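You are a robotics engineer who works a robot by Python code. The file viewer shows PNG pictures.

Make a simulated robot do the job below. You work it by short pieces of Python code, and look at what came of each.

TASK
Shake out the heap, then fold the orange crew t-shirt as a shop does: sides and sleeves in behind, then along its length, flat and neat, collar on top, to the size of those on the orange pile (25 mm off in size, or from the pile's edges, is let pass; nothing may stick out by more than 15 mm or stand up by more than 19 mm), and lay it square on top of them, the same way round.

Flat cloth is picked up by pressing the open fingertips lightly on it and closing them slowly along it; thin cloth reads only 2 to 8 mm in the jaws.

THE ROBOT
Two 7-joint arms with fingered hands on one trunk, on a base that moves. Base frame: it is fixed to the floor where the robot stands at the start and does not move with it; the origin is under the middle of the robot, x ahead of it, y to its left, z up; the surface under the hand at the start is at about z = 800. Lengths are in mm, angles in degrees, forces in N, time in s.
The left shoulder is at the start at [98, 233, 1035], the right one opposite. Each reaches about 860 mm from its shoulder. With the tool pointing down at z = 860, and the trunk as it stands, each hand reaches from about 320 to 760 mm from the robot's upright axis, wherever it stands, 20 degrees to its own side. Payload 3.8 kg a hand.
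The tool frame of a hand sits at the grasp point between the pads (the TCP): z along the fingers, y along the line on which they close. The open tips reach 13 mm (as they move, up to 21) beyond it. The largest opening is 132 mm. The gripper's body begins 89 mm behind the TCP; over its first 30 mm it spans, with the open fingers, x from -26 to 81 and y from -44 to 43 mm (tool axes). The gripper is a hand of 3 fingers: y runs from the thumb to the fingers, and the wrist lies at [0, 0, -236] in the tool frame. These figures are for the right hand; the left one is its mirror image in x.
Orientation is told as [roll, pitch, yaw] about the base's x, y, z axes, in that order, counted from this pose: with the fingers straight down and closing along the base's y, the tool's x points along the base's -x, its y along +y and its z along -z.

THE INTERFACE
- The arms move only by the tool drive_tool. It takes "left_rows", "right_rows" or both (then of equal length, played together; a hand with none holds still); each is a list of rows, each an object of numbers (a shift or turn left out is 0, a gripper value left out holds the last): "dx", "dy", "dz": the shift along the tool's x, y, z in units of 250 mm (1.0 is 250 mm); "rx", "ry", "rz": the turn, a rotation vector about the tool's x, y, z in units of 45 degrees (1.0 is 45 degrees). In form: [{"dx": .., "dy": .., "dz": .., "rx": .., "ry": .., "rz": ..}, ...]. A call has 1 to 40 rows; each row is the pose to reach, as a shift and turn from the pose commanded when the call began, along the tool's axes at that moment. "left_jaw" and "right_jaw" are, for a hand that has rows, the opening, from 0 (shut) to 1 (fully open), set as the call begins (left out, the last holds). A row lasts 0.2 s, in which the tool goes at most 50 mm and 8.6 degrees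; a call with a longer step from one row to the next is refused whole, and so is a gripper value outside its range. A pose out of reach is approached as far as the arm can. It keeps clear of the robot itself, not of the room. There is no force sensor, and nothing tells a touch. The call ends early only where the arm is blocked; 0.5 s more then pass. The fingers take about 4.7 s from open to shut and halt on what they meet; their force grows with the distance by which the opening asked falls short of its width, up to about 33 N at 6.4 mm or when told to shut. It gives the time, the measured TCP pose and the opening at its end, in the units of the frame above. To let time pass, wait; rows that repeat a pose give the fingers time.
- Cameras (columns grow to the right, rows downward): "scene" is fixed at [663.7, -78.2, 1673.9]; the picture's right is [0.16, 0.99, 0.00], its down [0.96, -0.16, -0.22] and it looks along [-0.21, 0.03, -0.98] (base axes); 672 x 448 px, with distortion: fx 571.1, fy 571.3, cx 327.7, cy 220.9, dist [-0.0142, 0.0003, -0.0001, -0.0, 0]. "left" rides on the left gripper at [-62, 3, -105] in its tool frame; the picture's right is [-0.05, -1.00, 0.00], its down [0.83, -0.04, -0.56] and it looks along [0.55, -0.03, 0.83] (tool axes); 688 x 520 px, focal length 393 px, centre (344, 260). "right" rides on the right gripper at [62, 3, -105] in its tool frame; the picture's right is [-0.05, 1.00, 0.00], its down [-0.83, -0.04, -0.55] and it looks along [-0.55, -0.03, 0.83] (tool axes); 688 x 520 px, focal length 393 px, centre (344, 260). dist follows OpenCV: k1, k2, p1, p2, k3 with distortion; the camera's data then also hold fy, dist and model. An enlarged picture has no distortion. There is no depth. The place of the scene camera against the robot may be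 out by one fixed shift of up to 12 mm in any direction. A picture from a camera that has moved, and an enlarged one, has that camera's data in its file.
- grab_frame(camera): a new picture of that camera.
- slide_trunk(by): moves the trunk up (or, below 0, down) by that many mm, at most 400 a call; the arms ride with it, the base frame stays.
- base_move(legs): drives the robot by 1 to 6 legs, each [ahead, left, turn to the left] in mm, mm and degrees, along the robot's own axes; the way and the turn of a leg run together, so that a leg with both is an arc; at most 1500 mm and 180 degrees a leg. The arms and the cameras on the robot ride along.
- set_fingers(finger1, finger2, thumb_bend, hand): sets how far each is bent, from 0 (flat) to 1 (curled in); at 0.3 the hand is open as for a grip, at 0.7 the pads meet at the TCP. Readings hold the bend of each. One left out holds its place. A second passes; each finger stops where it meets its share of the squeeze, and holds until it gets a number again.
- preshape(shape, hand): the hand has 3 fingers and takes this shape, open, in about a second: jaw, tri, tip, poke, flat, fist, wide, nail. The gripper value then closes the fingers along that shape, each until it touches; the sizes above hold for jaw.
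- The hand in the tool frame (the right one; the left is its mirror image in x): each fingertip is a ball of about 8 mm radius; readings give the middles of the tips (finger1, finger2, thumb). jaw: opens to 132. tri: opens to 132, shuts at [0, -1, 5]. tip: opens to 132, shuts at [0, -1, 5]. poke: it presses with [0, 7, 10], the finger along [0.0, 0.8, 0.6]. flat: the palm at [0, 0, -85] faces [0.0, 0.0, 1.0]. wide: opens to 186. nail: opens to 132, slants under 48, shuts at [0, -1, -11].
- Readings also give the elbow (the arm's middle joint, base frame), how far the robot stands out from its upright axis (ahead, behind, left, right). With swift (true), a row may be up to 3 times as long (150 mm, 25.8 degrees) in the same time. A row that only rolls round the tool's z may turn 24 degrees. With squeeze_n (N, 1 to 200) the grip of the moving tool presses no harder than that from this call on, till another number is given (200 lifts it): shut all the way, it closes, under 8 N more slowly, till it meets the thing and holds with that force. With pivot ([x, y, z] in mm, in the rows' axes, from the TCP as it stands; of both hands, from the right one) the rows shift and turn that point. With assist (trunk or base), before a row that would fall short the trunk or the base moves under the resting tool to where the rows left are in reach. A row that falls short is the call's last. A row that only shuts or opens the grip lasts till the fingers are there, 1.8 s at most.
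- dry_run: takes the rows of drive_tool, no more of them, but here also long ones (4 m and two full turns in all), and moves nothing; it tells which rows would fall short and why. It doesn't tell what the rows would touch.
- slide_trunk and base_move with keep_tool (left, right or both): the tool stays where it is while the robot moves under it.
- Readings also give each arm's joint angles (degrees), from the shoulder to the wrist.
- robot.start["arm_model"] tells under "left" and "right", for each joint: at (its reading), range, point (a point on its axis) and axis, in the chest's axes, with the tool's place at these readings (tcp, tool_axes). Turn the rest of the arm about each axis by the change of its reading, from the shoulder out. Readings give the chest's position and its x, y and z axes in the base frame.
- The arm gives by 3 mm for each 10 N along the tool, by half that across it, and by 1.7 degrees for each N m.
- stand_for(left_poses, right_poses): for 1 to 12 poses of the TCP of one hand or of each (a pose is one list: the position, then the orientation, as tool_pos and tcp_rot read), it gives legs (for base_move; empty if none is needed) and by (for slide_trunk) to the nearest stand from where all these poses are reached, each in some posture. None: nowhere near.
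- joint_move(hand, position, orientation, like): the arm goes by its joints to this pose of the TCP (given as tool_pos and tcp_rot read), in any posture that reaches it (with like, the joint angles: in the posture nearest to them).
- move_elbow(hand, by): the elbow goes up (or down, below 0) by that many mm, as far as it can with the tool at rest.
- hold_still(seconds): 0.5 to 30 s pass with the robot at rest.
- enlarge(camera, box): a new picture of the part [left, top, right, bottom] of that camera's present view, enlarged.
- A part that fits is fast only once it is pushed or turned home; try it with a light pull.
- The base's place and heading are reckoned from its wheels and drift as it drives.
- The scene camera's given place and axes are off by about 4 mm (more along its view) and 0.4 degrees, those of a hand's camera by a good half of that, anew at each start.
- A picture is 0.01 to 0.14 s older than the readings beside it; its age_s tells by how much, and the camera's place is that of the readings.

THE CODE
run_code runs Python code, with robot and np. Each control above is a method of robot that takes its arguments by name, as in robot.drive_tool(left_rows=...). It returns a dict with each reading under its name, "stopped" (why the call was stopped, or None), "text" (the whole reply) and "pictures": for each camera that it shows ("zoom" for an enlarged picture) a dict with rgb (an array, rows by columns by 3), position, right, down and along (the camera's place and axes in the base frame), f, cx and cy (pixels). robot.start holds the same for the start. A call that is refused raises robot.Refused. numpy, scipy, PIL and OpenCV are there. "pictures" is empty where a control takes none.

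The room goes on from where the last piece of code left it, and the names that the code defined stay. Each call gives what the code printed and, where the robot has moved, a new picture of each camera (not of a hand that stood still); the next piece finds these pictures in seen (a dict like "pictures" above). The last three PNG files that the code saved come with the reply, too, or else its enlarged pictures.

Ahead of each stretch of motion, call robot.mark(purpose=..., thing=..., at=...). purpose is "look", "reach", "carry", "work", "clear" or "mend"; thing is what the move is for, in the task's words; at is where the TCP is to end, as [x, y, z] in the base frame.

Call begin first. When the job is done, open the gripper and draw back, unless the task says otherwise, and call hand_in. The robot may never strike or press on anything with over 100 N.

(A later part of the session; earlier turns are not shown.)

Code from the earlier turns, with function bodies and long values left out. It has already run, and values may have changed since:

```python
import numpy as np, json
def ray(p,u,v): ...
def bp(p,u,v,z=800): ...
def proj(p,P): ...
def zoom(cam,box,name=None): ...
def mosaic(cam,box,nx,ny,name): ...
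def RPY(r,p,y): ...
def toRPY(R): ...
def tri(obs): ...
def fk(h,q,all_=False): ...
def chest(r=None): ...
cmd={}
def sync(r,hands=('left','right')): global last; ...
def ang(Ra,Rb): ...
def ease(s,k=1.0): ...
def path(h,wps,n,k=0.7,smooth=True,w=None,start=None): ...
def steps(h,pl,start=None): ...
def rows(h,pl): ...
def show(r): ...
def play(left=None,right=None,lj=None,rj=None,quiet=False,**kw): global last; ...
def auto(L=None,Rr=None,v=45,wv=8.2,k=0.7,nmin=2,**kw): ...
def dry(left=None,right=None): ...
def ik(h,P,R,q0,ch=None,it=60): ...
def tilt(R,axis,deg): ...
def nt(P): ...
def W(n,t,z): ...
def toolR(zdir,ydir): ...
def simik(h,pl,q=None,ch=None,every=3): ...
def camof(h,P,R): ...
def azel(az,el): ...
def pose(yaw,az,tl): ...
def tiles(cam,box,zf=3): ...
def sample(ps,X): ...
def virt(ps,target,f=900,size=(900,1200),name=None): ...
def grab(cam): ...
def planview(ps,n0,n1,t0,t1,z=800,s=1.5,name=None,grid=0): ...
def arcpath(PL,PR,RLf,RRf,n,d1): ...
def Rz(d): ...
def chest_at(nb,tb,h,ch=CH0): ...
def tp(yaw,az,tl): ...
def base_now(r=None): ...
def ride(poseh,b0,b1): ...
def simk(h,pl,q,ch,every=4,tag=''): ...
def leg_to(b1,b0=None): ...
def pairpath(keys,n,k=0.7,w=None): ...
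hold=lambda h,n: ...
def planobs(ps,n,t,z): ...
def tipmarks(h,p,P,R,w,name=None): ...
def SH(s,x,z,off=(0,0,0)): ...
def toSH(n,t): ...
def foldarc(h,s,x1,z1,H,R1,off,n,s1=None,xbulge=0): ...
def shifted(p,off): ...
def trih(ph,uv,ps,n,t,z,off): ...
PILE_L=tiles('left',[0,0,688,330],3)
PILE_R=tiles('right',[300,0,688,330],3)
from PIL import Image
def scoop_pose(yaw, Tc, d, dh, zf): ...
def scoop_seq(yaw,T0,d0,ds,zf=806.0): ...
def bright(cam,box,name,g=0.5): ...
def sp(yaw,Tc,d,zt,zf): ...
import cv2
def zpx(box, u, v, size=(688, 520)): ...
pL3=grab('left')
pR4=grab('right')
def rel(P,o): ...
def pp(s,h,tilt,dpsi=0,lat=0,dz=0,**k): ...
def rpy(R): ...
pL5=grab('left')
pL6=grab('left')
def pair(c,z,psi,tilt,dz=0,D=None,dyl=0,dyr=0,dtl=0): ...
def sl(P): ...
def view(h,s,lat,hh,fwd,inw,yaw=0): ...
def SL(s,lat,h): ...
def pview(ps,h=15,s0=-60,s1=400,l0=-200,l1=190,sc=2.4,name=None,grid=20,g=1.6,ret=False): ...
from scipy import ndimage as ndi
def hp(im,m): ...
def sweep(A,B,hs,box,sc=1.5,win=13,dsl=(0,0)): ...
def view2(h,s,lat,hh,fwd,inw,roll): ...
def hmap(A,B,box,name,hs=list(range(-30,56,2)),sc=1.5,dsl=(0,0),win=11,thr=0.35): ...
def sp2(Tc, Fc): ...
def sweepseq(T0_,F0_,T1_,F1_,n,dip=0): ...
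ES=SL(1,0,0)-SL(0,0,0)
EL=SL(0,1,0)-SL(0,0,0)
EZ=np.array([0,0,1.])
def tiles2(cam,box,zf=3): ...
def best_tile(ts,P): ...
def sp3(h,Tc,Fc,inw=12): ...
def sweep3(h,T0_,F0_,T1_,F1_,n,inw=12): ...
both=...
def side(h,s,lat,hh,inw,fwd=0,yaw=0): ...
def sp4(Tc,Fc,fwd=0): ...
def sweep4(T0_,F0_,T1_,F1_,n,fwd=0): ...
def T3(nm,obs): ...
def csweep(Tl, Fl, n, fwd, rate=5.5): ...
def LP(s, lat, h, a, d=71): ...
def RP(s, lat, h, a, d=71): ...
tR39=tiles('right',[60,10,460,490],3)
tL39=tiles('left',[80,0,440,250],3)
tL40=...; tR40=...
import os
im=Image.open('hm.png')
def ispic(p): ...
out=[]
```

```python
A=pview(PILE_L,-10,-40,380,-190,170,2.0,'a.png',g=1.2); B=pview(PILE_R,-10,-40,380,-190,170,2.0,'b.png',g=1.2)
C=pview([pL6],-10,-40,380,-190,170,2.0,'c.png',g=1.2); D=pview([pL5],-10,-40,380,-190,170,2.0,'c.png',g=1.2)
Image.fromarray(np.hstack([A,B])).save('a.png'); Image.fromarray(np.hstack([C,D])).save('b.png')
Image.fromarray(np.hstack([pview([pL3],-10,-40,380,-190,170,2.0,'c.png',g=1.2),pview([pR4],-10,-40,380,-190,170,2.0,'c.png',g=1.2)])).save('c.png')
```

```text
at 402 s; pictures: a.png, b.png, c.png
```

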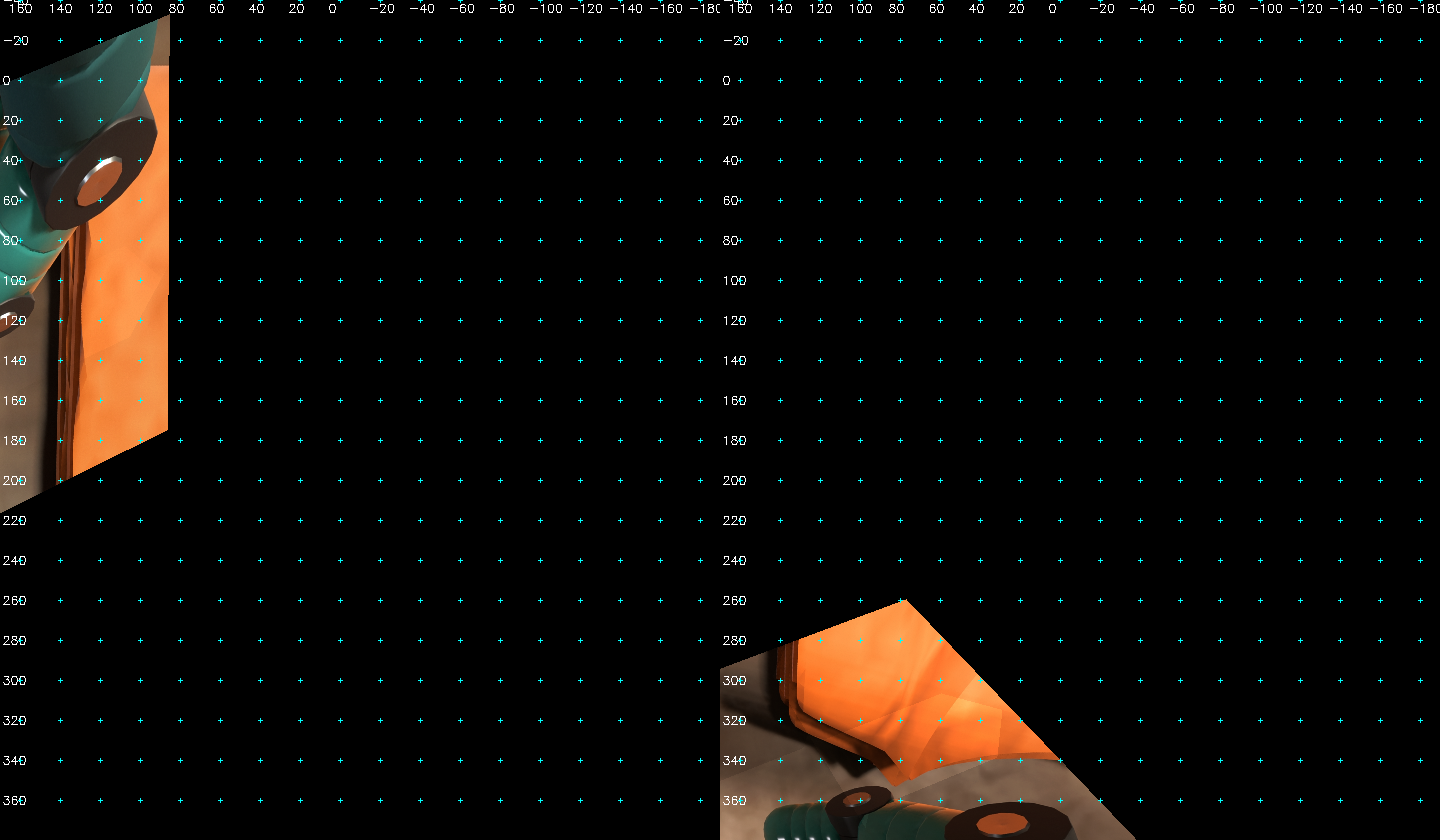

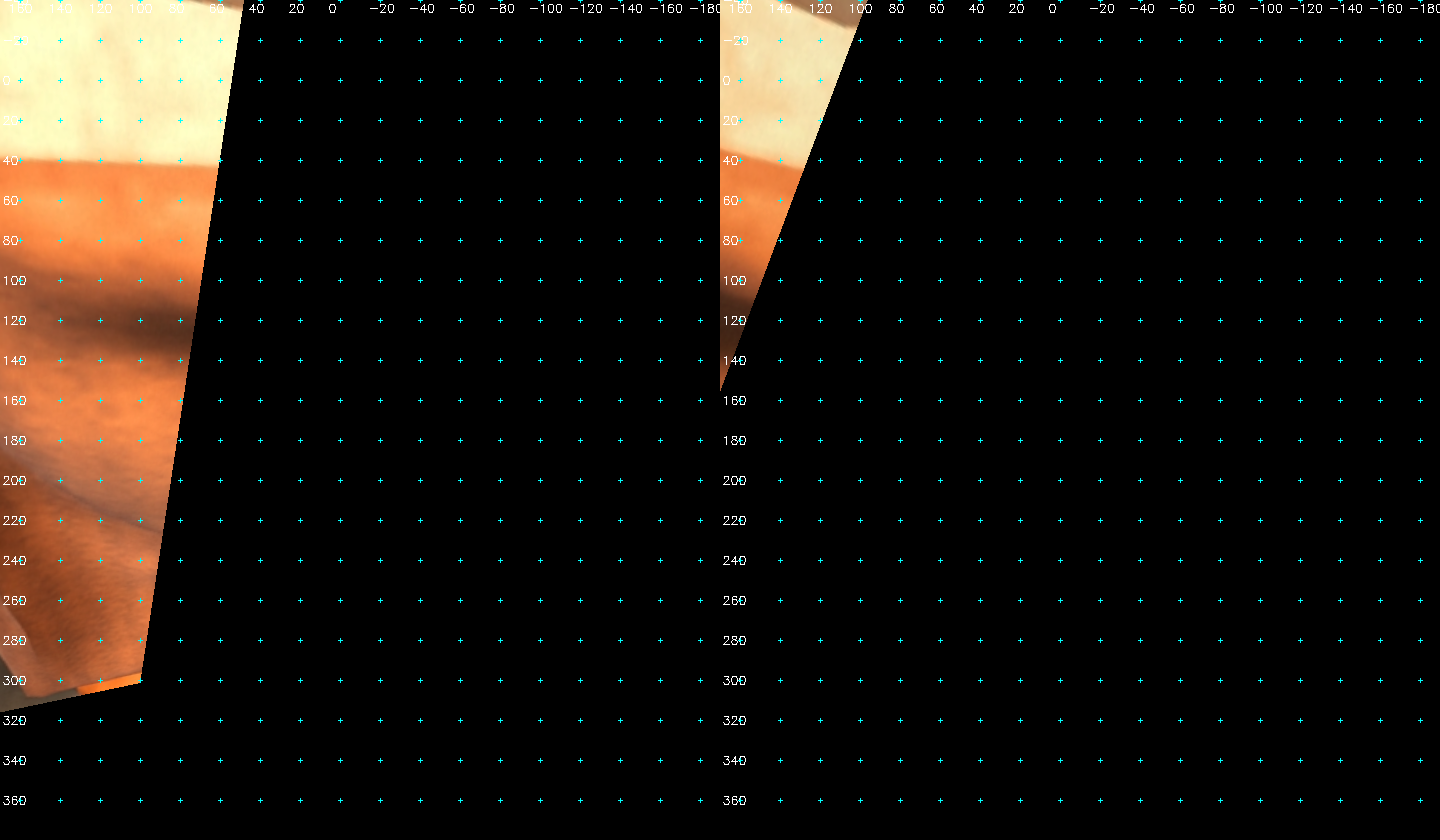

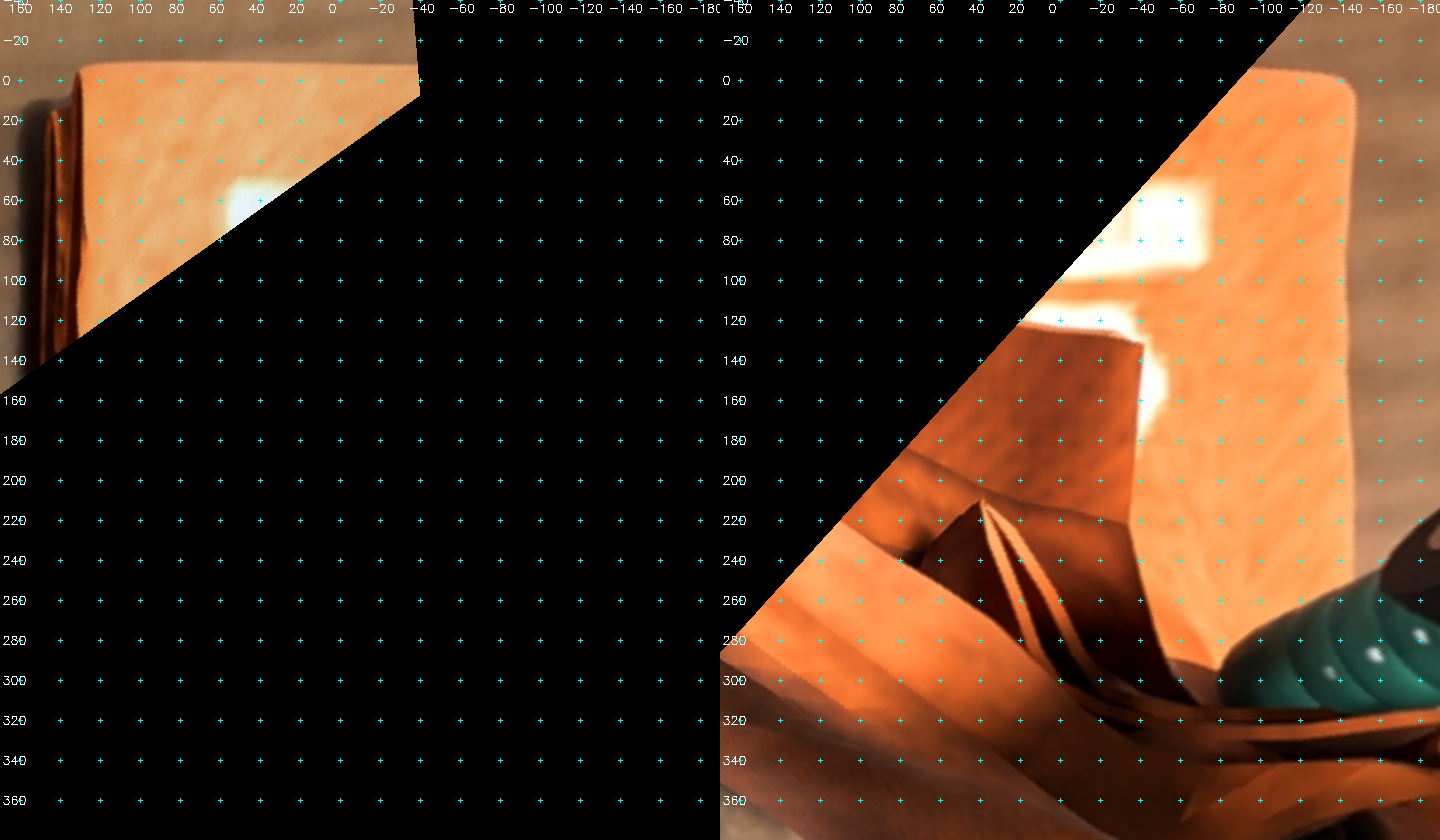

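```python
VL2=(cmd['left'][0]+EL*70-EZ*20,cmd['left'][1]); VR2=(cmd['right'][0]-EL*70-EZ*20,cmd['right'][1])
pl=path('left',[VL2],5); pr=path('right',[VR2],5)
d=dry(pl,pr)
if d['text'].startswith('every row'):
    robot.mark(purpose='look',thing='side edges of the orange t-shirt',at=[float(v) for v in VL2[0]])
    r=play(pl,pr)
    tL41=tiles('left',[40,0,640,330],3); tR41=tiles('right',[40,0,640,330],3)
    Image.fromarray(np.hstack([pview(tL41,12,-30,380,20,190,2.6,'a.png',g=1.3),pview(tR41,12,-30,380,-190,-20,2.6,'a.png',g=1.3)])).save('a.png')
```

```text
every row is in reach
left fingertips at the last pose, as now bent (base frame): [[644.0, -620.0, 1067.0], [655.0, -600.0, 1058.0], [528.0, -552.0, 1038.0]]
right fingertips at the last pose, as now bent (base frame): [[480.0, -937.0, 1068.0], [470.0, -957.0, 1058.0], [358.0, -880.0, 1038.0]]
t 403.6 stopped None
  left [589.7, -579.1, 1054.9] [12.0, -23.3, -120.2] w 120.1 q [128.9, 79.0, -61.3, 93.6, 115.6, -89.7, 51.7]
  right [415.8, -915.2, 1054.5] [11.9, 23.7, -114.9] w 118.4 q [135.4, 82.6, -72.1, 91.7, -59.8, 86.9, -134.9]
at 404 s; pictures: scene, right, left, a.png
```

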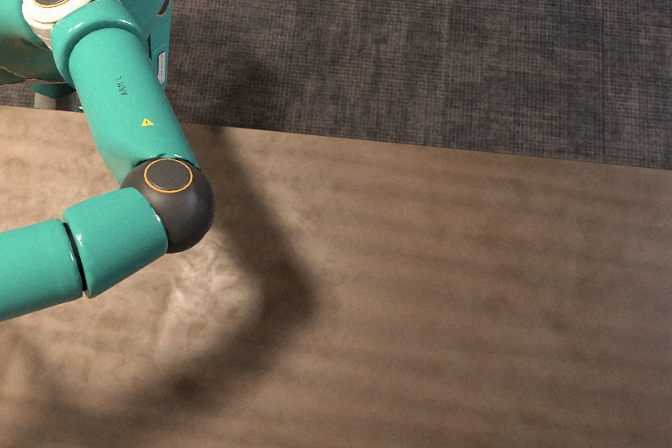

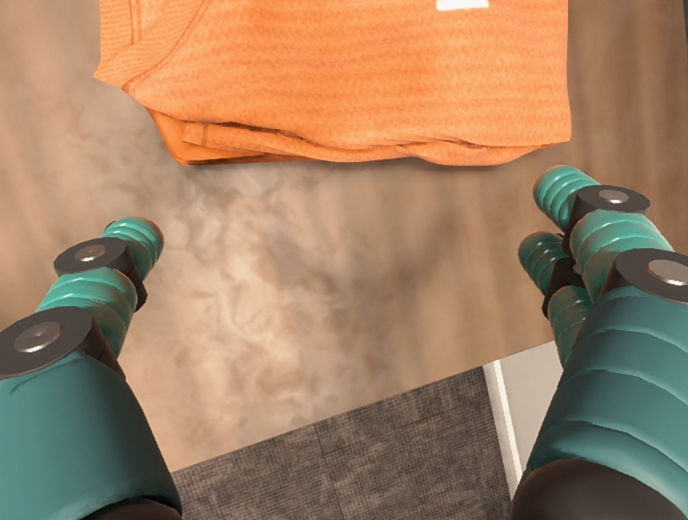

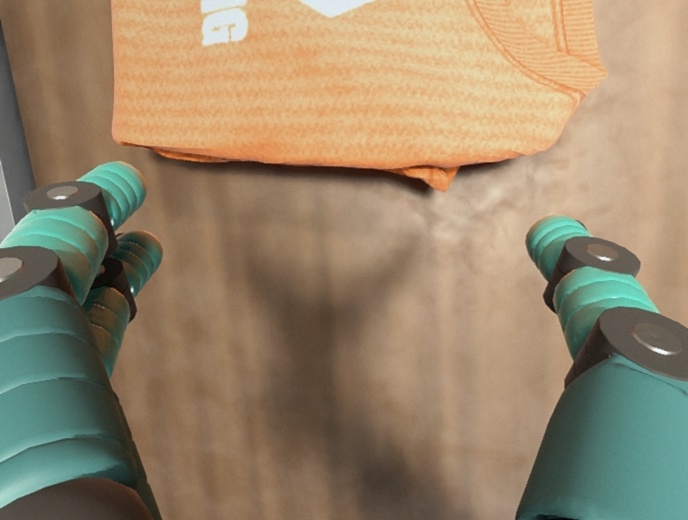

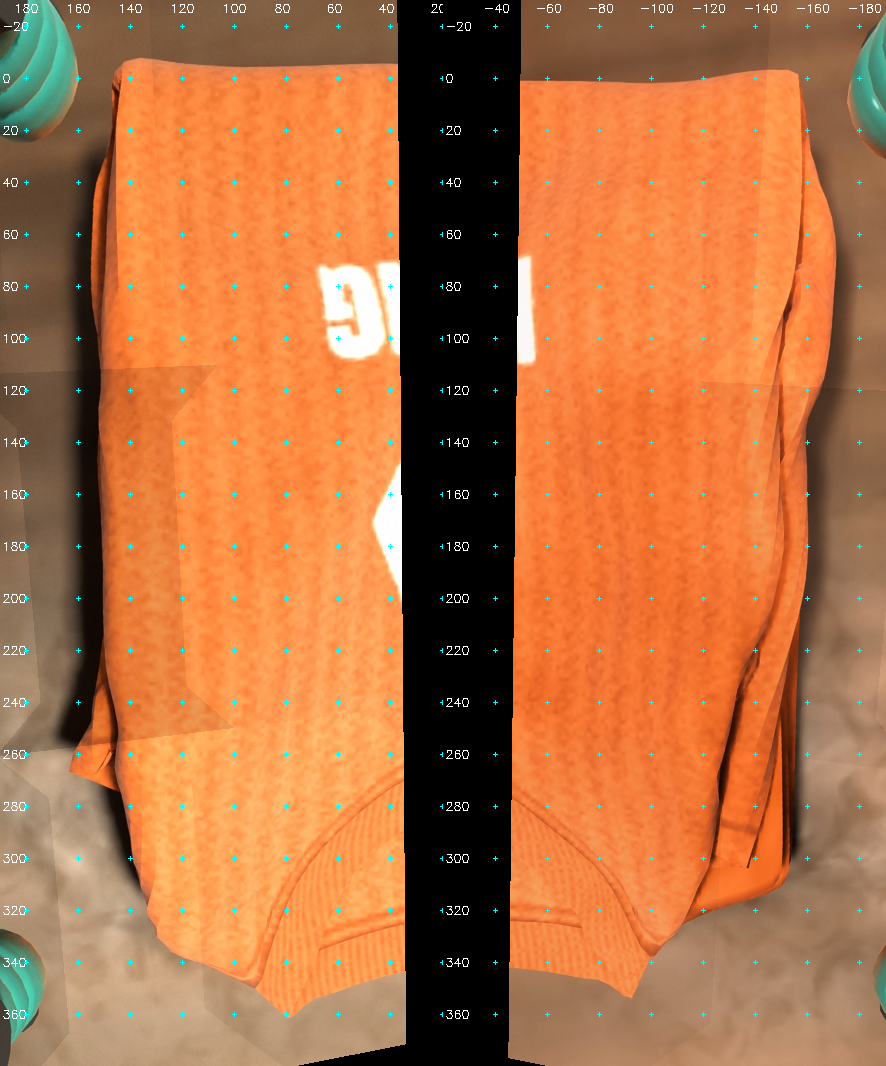

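```python
def hpt(ps):
    out=[]
    for p in ps:
        g=np.log(p['rgb'].astype(np.float32)[...,1:].sum(2)+20)
        k=p['f']/1179
        e=ndi.gaussian_filter(g,1.6*k)-ndi.gaussian_filter(g,9*k)
        e=e/np.sqrt(ndi.gaussian_filter(e*e,14*k)+2e-5)
        q=dict(p); q['hp']=e.astype(np.float32); out.append(q)
    return out
def rect(ps,h,s0,s1,l0,l1,sc,off=(0,0)):
    ss=np.arange(s0,s1,1/sc)+off[0]; ll=np.arange(l1,l0,-1/sc)+off[1]
    S,L=np.meshgrid(ss,ll,indexing='ij'); o=SL(0,0,0)
    Pw=o+S[...,None]*ES+L[...,None]*EL+h*EZ
    out=np.zeros(S.shape,np.float32); best=np.zeros(S.shape)
    for p in ps:
        d=Pw-np.array(p['position']); z=d@np.array(p['along'])
        U=p['cx']+p['f']*(d@np.array(p['right']))/z; V=p['cy']+p['f']*(d@np.array(p['down']))/z
        H_,W_=p['hp'].shape; m=np.minimum(np.minimum(U,W_-1-U),np.minimum(V,H_-1-V))*(z>0)
        if m.max()<=0: continue
        im=cv2.remap(p['hp'],U.astype(np.float32),V.astype(np.float32),cv2.INTER_LINEAR)
        k=m>best; out[k]=im[k]; best[k]=m[k]
    return out,best>0
def vol(A,B,hs,box,sc=1.5,sig=5,off=(0,0)):
    C=[]
    for h in hs:
        a,ma=rect(A,h,*box,sc); b,mb=rect(B,h,*box,sc,off); m=ma&mb
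        f=lambda x: cv2.GaussianBlur(x*m.astype(np.float32),(0,0),sig*sc)
        C.append(np.where(m,f(a*b)/np.sqrt(f(a*a)*f(b*b)+1e-9),-1))
    return np.array(C)
def showh(Hm,Cm,box,sc,thr=0.35,k=1.7,st=20,lt=10):
    s0,s1,l0,l1=box
    col=cv2.applyColorMap(np.clip((Hm+15)*255/60,0,255).astype(np.uint8),cv2.COLORMAP_TURBO)[...,::-1].copy(); col[Cm<thr]=90
    col=cv2.resize(col,None,fx=k,fy=k,interpolation=cv2.INTER_NEAREST)
    for s in range(int(np.ceil(s0/st))*st,s1,st):
        cv2.putText(col,str(s),(0,int((s-s0)*sc*k)+16),0,0.36,(255,255,255),1)
        for l in range(int(np.ceil(l0/lt))*lt,l1,lt):
            i,j=int((s-s0)*sc),int((l1-l)*sc)
            if i<Hm.shape[0] and j<Hm.shape[1] and Cm[i,j]>thr: cv2.putText(col,str(int(Hm[i,j])),(int(j*k)-8,int(i*k)+4),0,0.38,(0,0,0),1)
    for l in range(int(np.ceil(l0/20))*20,l1,20): cv2.putText(col,str(l),(int((l1-l)*sc*k)-12,10),0,0.38,(255,255,255),1)
    return col
hL40,hL41,hR40,hR41=hpt(tL40),hpt(tL41),hpt(tR40),hpt(tR41)
hs=np.arange(-24,48,1.5)
bl=(-20,370,25,175); br=(-20,370,-185,-40)
for off in[-1,0,1]:
    print(off,np.mean(vol(hL40,hL41,hs[20:36],(20,60,60,130),off=(off,0)).max(0)),np.mean(vol(hR40,hR41,hs[20:36],(120,200,-130,-60),off=(off,0)).max(0)))
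```

```text
-1 0.67138714 0.69703716
0 0.9641883 0.9082703
1 0.7700239 0.58041567
at 404 s; pictures: none, as the robot has not moved
```

```python
CL=vol(hL40,hL41,hs,bl,sig=3.5); CR=vol(hR40,hR41,hs,br,sig=3.5)
HL,QL=hs[CL.argmax(0)],CL.max(0); HR,QR=hs[CR.argmax(0)],CR.max(0)
bm=(-20,370,-45,40); CM=vol(hL40,hR40,hs,bm,sig=5,off=(4,-7)); HM,QM=hs[CM.argmax(0)],CM.max(0)
Image.fromarray(np.hstack([showh(HL,QL,bl,1.5,0.55,2.0),showh(HM,QM,bm,1.5,0.35,2.0),showh(HR,QR,br,1.5,0.55,2.0)])).save('a.png')
# table plane check
for nm,A,B,bx in(('L',hL40,hL41,(280,300,185,215)),('R',hR40,hR41,(280,310,-230,-190))):
    hh=np.arange(-75,-45,1.); C=vol(A,B,hh,bx,sig=8); print(nm,hh[C.mean((1,2)).argmax()],C.mean((1,2)).max())
```

```text
L -70.0 0.89488167
R -70.0 0.9859366
at 404 s; pictures: a.png
```

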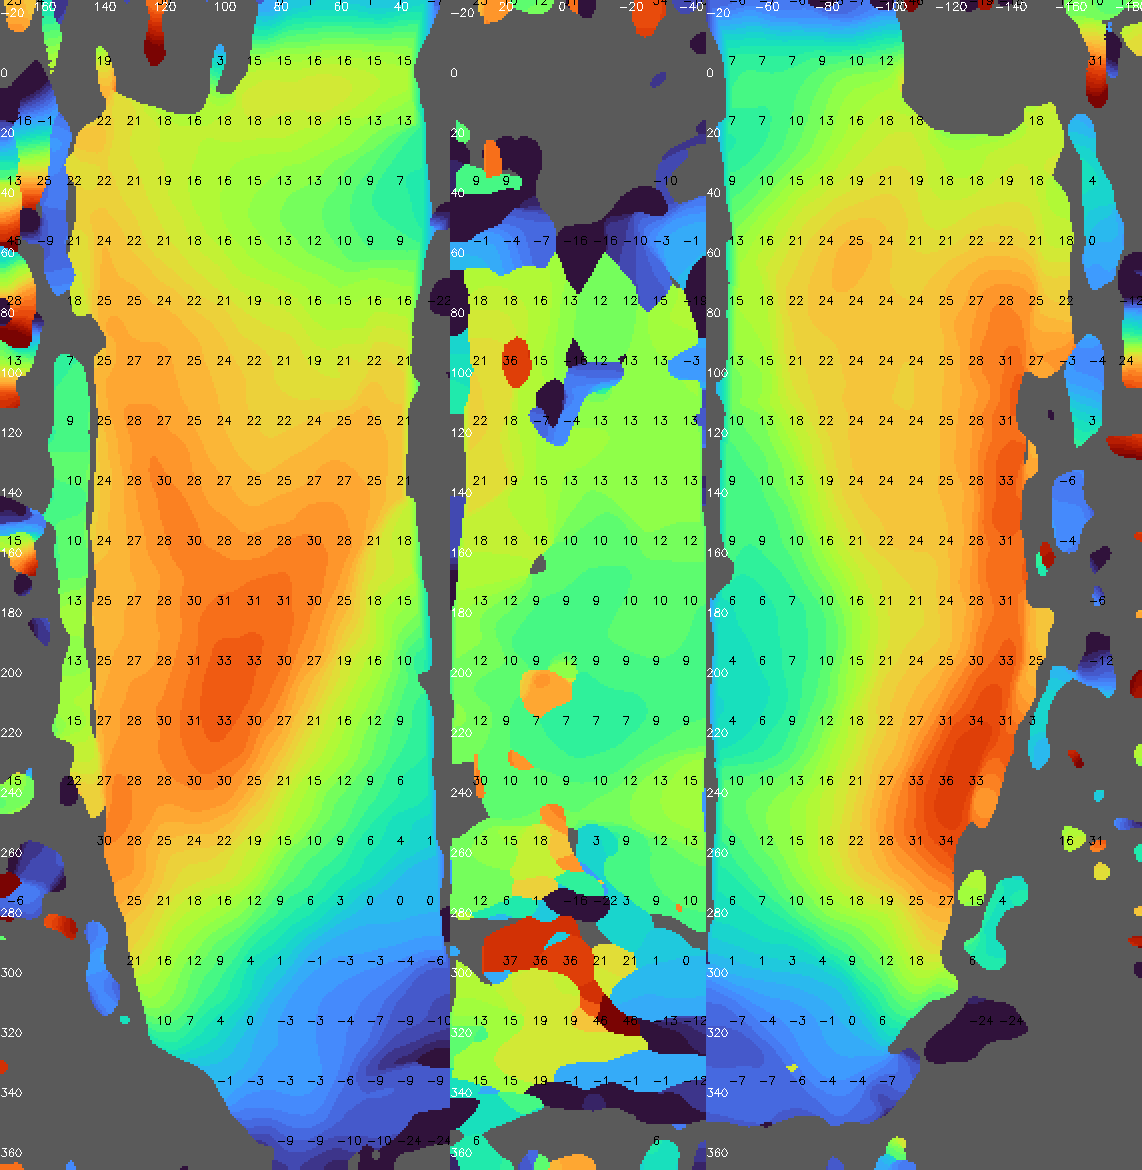

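```python
z1=bright('left',[370,130,520,215],'a.png',1.0)
v=virt(tR39,SL(170,-150,10),f=1500,size=(800,1300)); im=v['rgb']; Image.fromarray(im).save('b.png')
z2=bright('right',[130,80,390,190],'c.png',1.0)
```

```text
at 404 s; pictures: a.png, b.png, c.png
```

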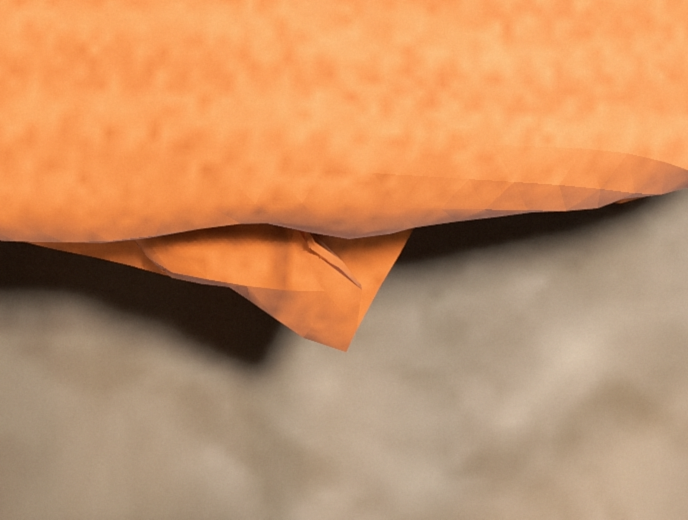

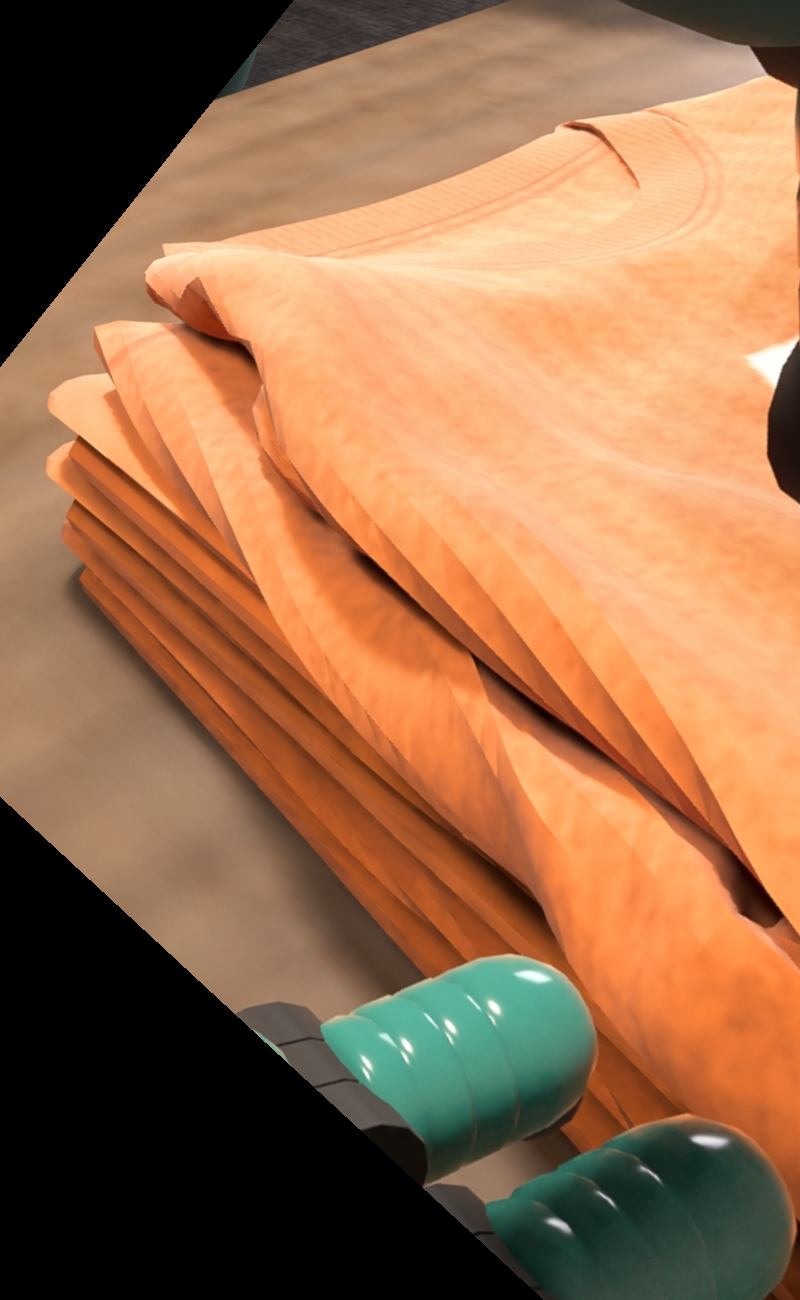

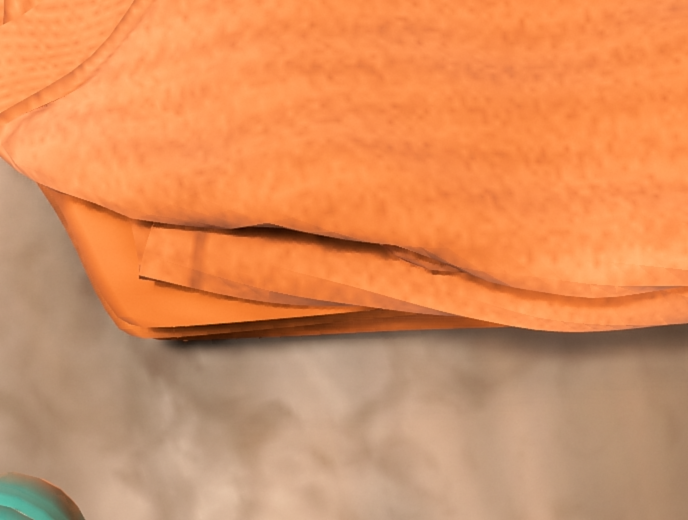

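```python
PL=view('left',123,100,30,-3,12); PR=view('right',123,-108,27.5,0,12)
pl=path('left',[view('left',125,104,75,-2,13),PL],15,w=[2.2,1]); pr=path('right',[view('right',125,-112,72,0,13),PR],15,w=[2.2,1])
print(steps('left',pl),steps('right',pr))
d=dry(pl,pr)
if d['text'].startswith('every row'):
    robot.mark(purpose='work',thing='sides of the orange t-shirt',at=[float(v) for v in PL[0]])
    r=play(pl,pr)
    for h in('left','right'): print(h,(sl(np.array(r[h+'_tool_pos']))-sl(cmd[h][0])).round(1),r[h+'_fingertips'])
    pL42=grab('left');pR42=grab('right')
```

```text
(np.float64(23.240321629069545), np.float64(2.226813471626696)) (np.float64(23.946887028961978), np.float64(2.0339571435721613))
every row is in reach
left fingertips at the last pose, as now bent (base frame): [[696.0, -742.0, 883.0], [707.0, -721.0, 879.0], [581.0, -667.0, 889.0]]
right fingertips at the last pose, as now bent (base frame): [[613.0, -904.0, 885.0], [602.0, -925.0, 880.0], [486.0, -851.0, 883.0]]
t 407.0 stopped None
  left [642.1, -699.0, 890.3] [-2.8, -12.1, -117.0] w 120.1 q [124.6, 46.1, -75.1, 56.5, 106.9, -91.8, 40.1]
  right [546.7, -883.3, 887.5] [-0.2, 12.0, -117.4] w 118.4 q [128.1, 50.0, -84.5, 60.7, -67.5, 85.5, -142.0]
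left [0. 0. 0.] [[-11.6, 68.0, 5.8], [12.9, 67.2, 5.7], [0.2, -68.8, 4.8]]
right [-1.  1.  0.] [[11.7, 67.3, 4.8], [-12.5, 68.0, 5.1], [0.4, -69.0, 4.0]]
at 407 s; pictures: scene, right, left
```

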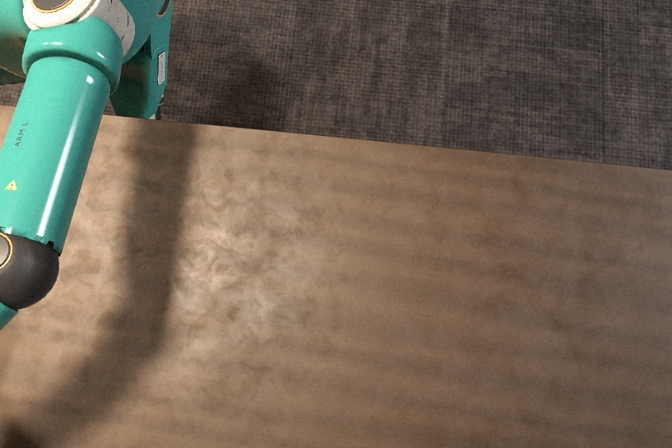

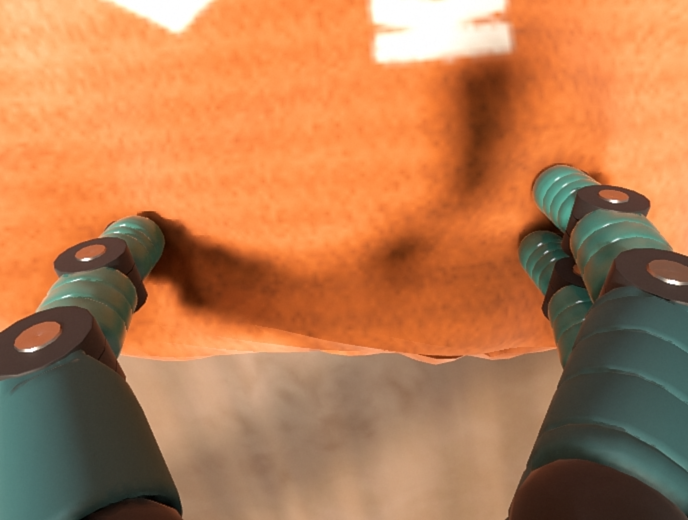

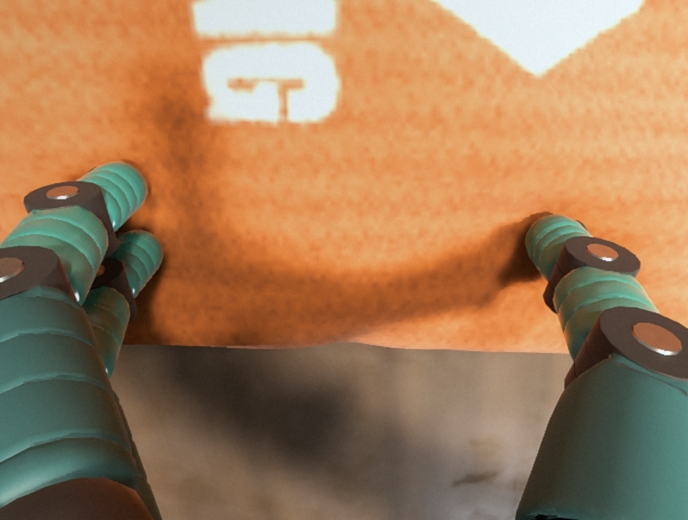

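```python
pl=path('left',[(cmd['left'][0]-EZ*5,cmd['left'][1])],2); pr=path('right',[(cmd['right'][0]-EZ*5,cmd['right'][1])],2)
r=play(pl,pr)
for h in('left','right'): print(h,(np.array(r[h+'_tool_pos'])-cmd[h][0]).round(1),round(ang(RPY(*r[h+'_tcp_rot']),cmd[h][1]),2),r[h+'_fingertips'])
pL43=grab('left');pR43=grab('right')
```

```text
t 407.8 stopped None
  left [641.7, -698.9, 885.6] [-2.7, -12.1, -117.0] w 119.9 q [124.1, 46.2, -75.0, 56.9, 106.6, -91.3, 40.2]
  right [546.1, -883.1, 882.9] [-0.2, 12.1, -117.5] w 118.8 q [127.7, 50.1, -84.5, 61.1, -67.7, 85.0, -141.9]
left [ 0.1 -0.1  0.6] 0.37 [[-11.6, 68.0, 5.8], [12.9, 67.2, 5.7], [0.2, -68.8, 4.8]]
right [0.3 0.4 0.4] 0.21 [[11.7, 67.3, 4.8], [-12.5, 68.0, 5.1], [0.4, -69.0, 4.0]]
at 408 s; pictures: scene, right, left
```

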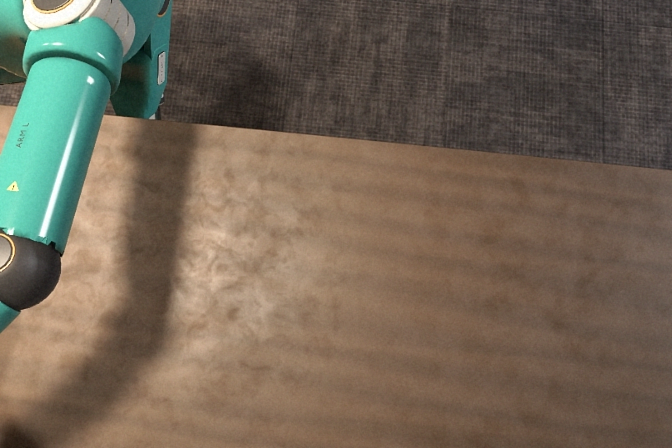

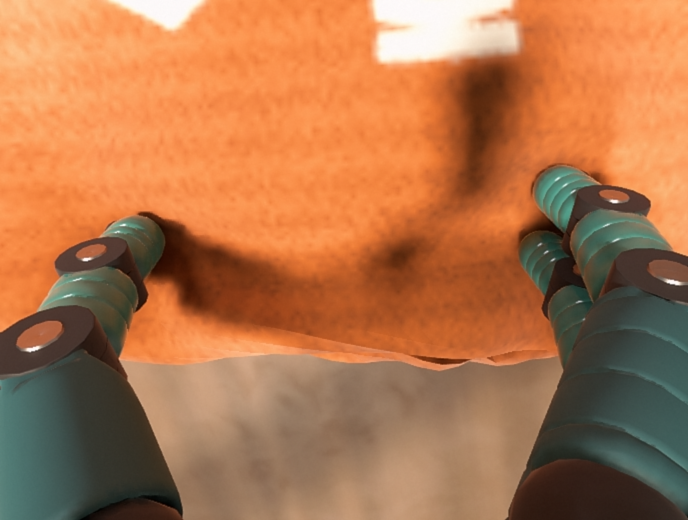

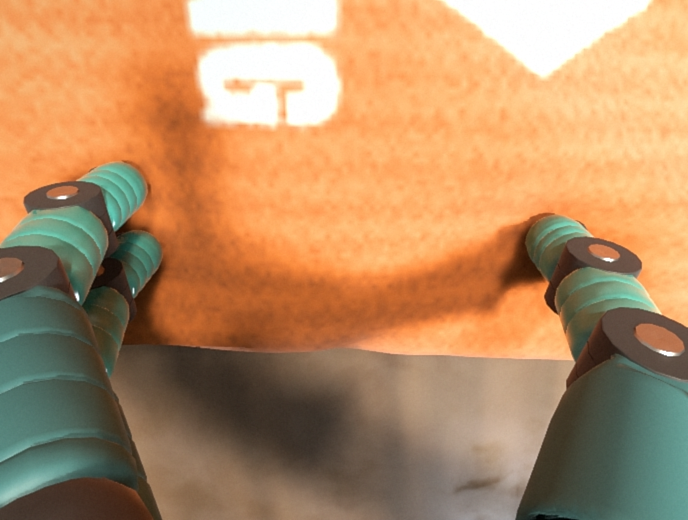

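```python
L1=view('left',123,100,20.5,0,12); R1=view('right',123,-108,20,0.5,12)
pl=path('left',[L1],2); pr=path('right',[R1],2)
r=play(pl,pr,quiet=True)
for h in('left','right'): print(h,(np.array(r[h+'_tool_pos'])-cmd[h][0]).round(1),round(ang(RPY(*r[h+'_tcp_rot']),cmd[h][1]),2))
pL44=grab('left');pR44=grab('right')
pl=path('left',[(L1[0]-EL*8,L1[1])],4); pr=path('right',[(R1[0]+EL*8,R1[1])],4)
r=play(pl,pr)
for h in('left','right'): print(h,(np.array(r[h+'_tool_pos'])-cmd[h][0]).round(1),round(ang(RPY(*r[h+'_tcp_rot']),cmd[h][1]),2))
pL45=grab('left');pR45=grab('right')
Image.fromarray(np.vstack([np.hstack([pL44['rgb'][:420],pR44['rgb'][:420]]),np.hstack([pL45['rgb'][:420],pR45['rgb'][:420]])])).save('a.png')
```

```text
left [-0.1 -0.3  1.3] 0.21
right [ 0.8 -0.1  1.1] 0.36
t 410.3 stopped None
  left [638.3, -705.5, 881.0] [-0.2, -11.9, -117.7] w 119.9 q [123.6, 47.0, -75.0, 60.9, 104.8, -88.6, 42.5]
  right [549.7, -877.1, 880.5] [0.2, 12.2, -117.4] w 121.0 q [127.5, 49.6, -84.4, 61.5, -68.1, 84.2, -141.1]
left [0.4 0.4 0.5] 0.36
right [ 0.2 -0.7  0.5] 0.36
at 411 s; pictures: scene, right, left, a.png
```

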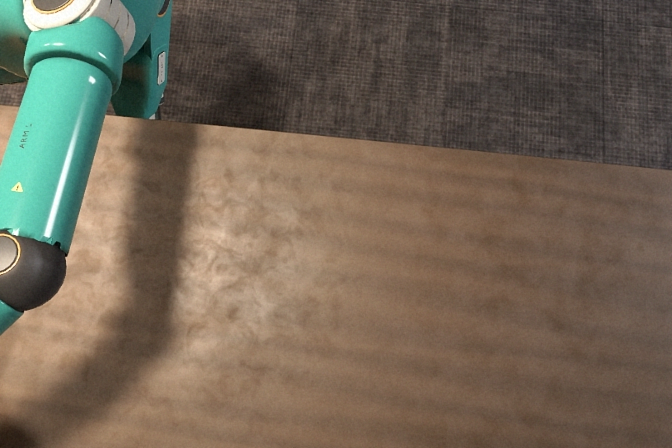

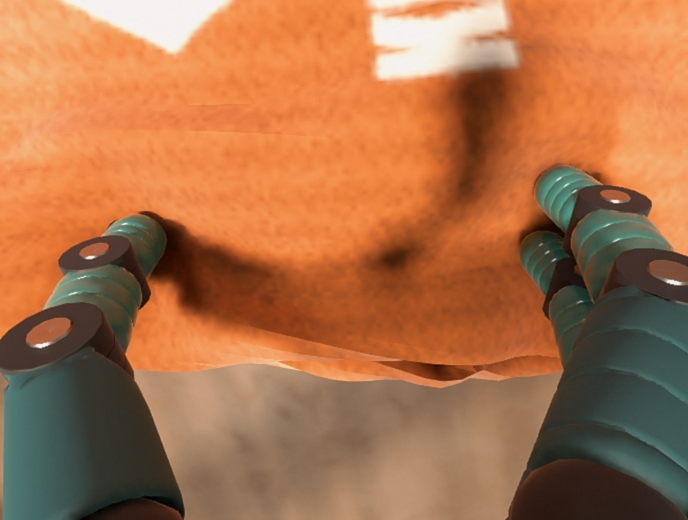

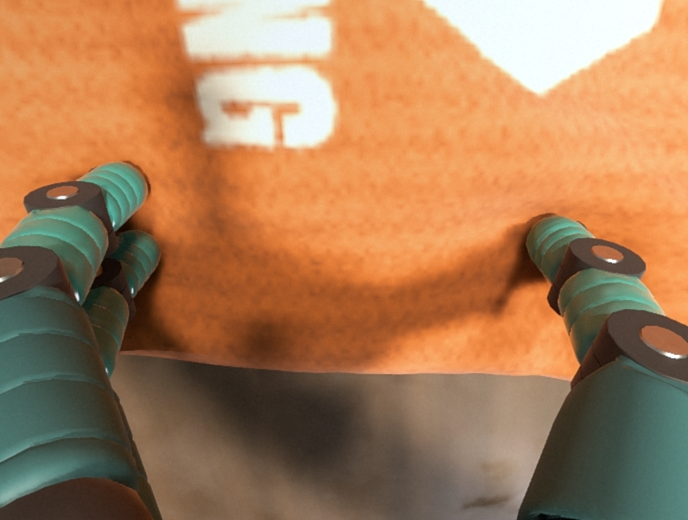

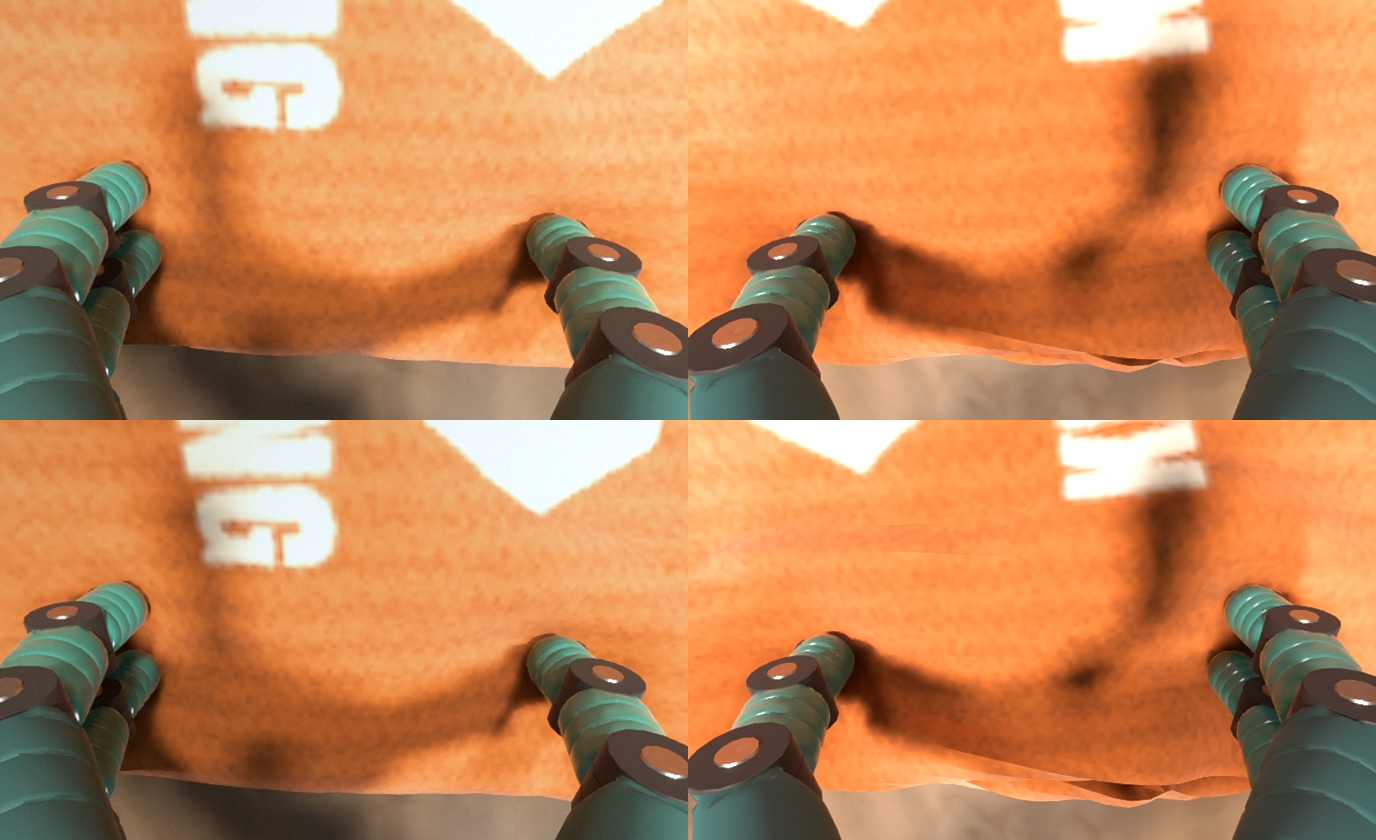

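```python
VA=(view('left',205,98,200,10,32),view('right',205,-110,200,10,32))
VB=((VA[0][0]+EL*65-EZ*10,VA[0][1]),(VA[1][0]-EL*65-EZ*10,VA[1][1]))
pl=path('left',[(cmd['left'][0]+EZ*50,cmd['left'][1]),VA[0]],12,w=[1,2]); pr=path('right',[(cmd['right'][0]+EZ*50,cmd['right'][1]),VA[1]],12,w=[1,2])
print(steps('left',pl),steps('right',pr))
def survey(tag):
    globals()['tL'+tag]=tiles('left',[20,0,668,340],3); globals()['tR'+tag]=tiles('right',[20,0,668,340],3)
d=dry(pl+[VB[0]],pr+[VB[1]])
if d['text'].startswith('every row'):
    robot.mark(purpose='look',thing='orange t-shirt',at=[float(v) for v in VB[0][0]])
    r=play(pl,pr); survey('46')
    r=play(path('left',[VB[0]],4),path('right',[VB[1]],4)); survey('47')
    print(sl(np.array(tL46[0]['position'])),sl(np.array(tL47[0]['position'])),sl(np.array(tR46[0]['position'])),sl(np.array(tR47[0]['position'])))
    both(tL47,tR47,'pv.png',h=15,s0=-40,s1=400)
```

```text
(np.float64(25.151395378795076), np.float64(3.6333960319528473)) (np.float64(25.266082707932448), np.float64(3.600422466290156))
every row is in reach
left fingertips at the last pose, as now bent (base frame): [[654.0, -646.0, 1061.0], [664.0, -628.0, 1049.0], [536.0, -579.0, 1035.0]]
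right fingertips at the last pose, as now bent (base frame): [[507.0, -928.0, 1062.0], [499.0, -946.0, 1049.0], [385.0, -870.0, 1036.0]]
t 414.3 stopped None
  left [569.0, -663.4, 1059.9] [9.9, -31.5, -120.4] w 119.7 q [128.3, 68.4, -60.0, 87.3, 116.4, -84.0, 55.7]
  right [473.2, -847.8, 1060.1] [9.8, 31.8, -114.6] w 119.9 q [134.6, 72.5, -71.3, 86.4, -56.6, 80.4, -130.9]
t 415.6 stopped None
  left [598.7, -605.1, 1049.5] [9.9, -31.5, -120.4] w 119.7 q [124.2, 76.5, -58.9, 88.3, 119.3, -85.5, 48.3]
  right [443.1, -905.9, 1049.9] [9.8, 31.6, -114.8] w 119.9 q [130.5, 79.6, -69.6, 86.1, -55.2, 83.4, -138.2]
[218. 100. 320.] [219. 165. 310.] [ 218. -113.  322.] [ 219. -178.  311.]
at 416 s; pictures: scene, right, left, pv.png
```

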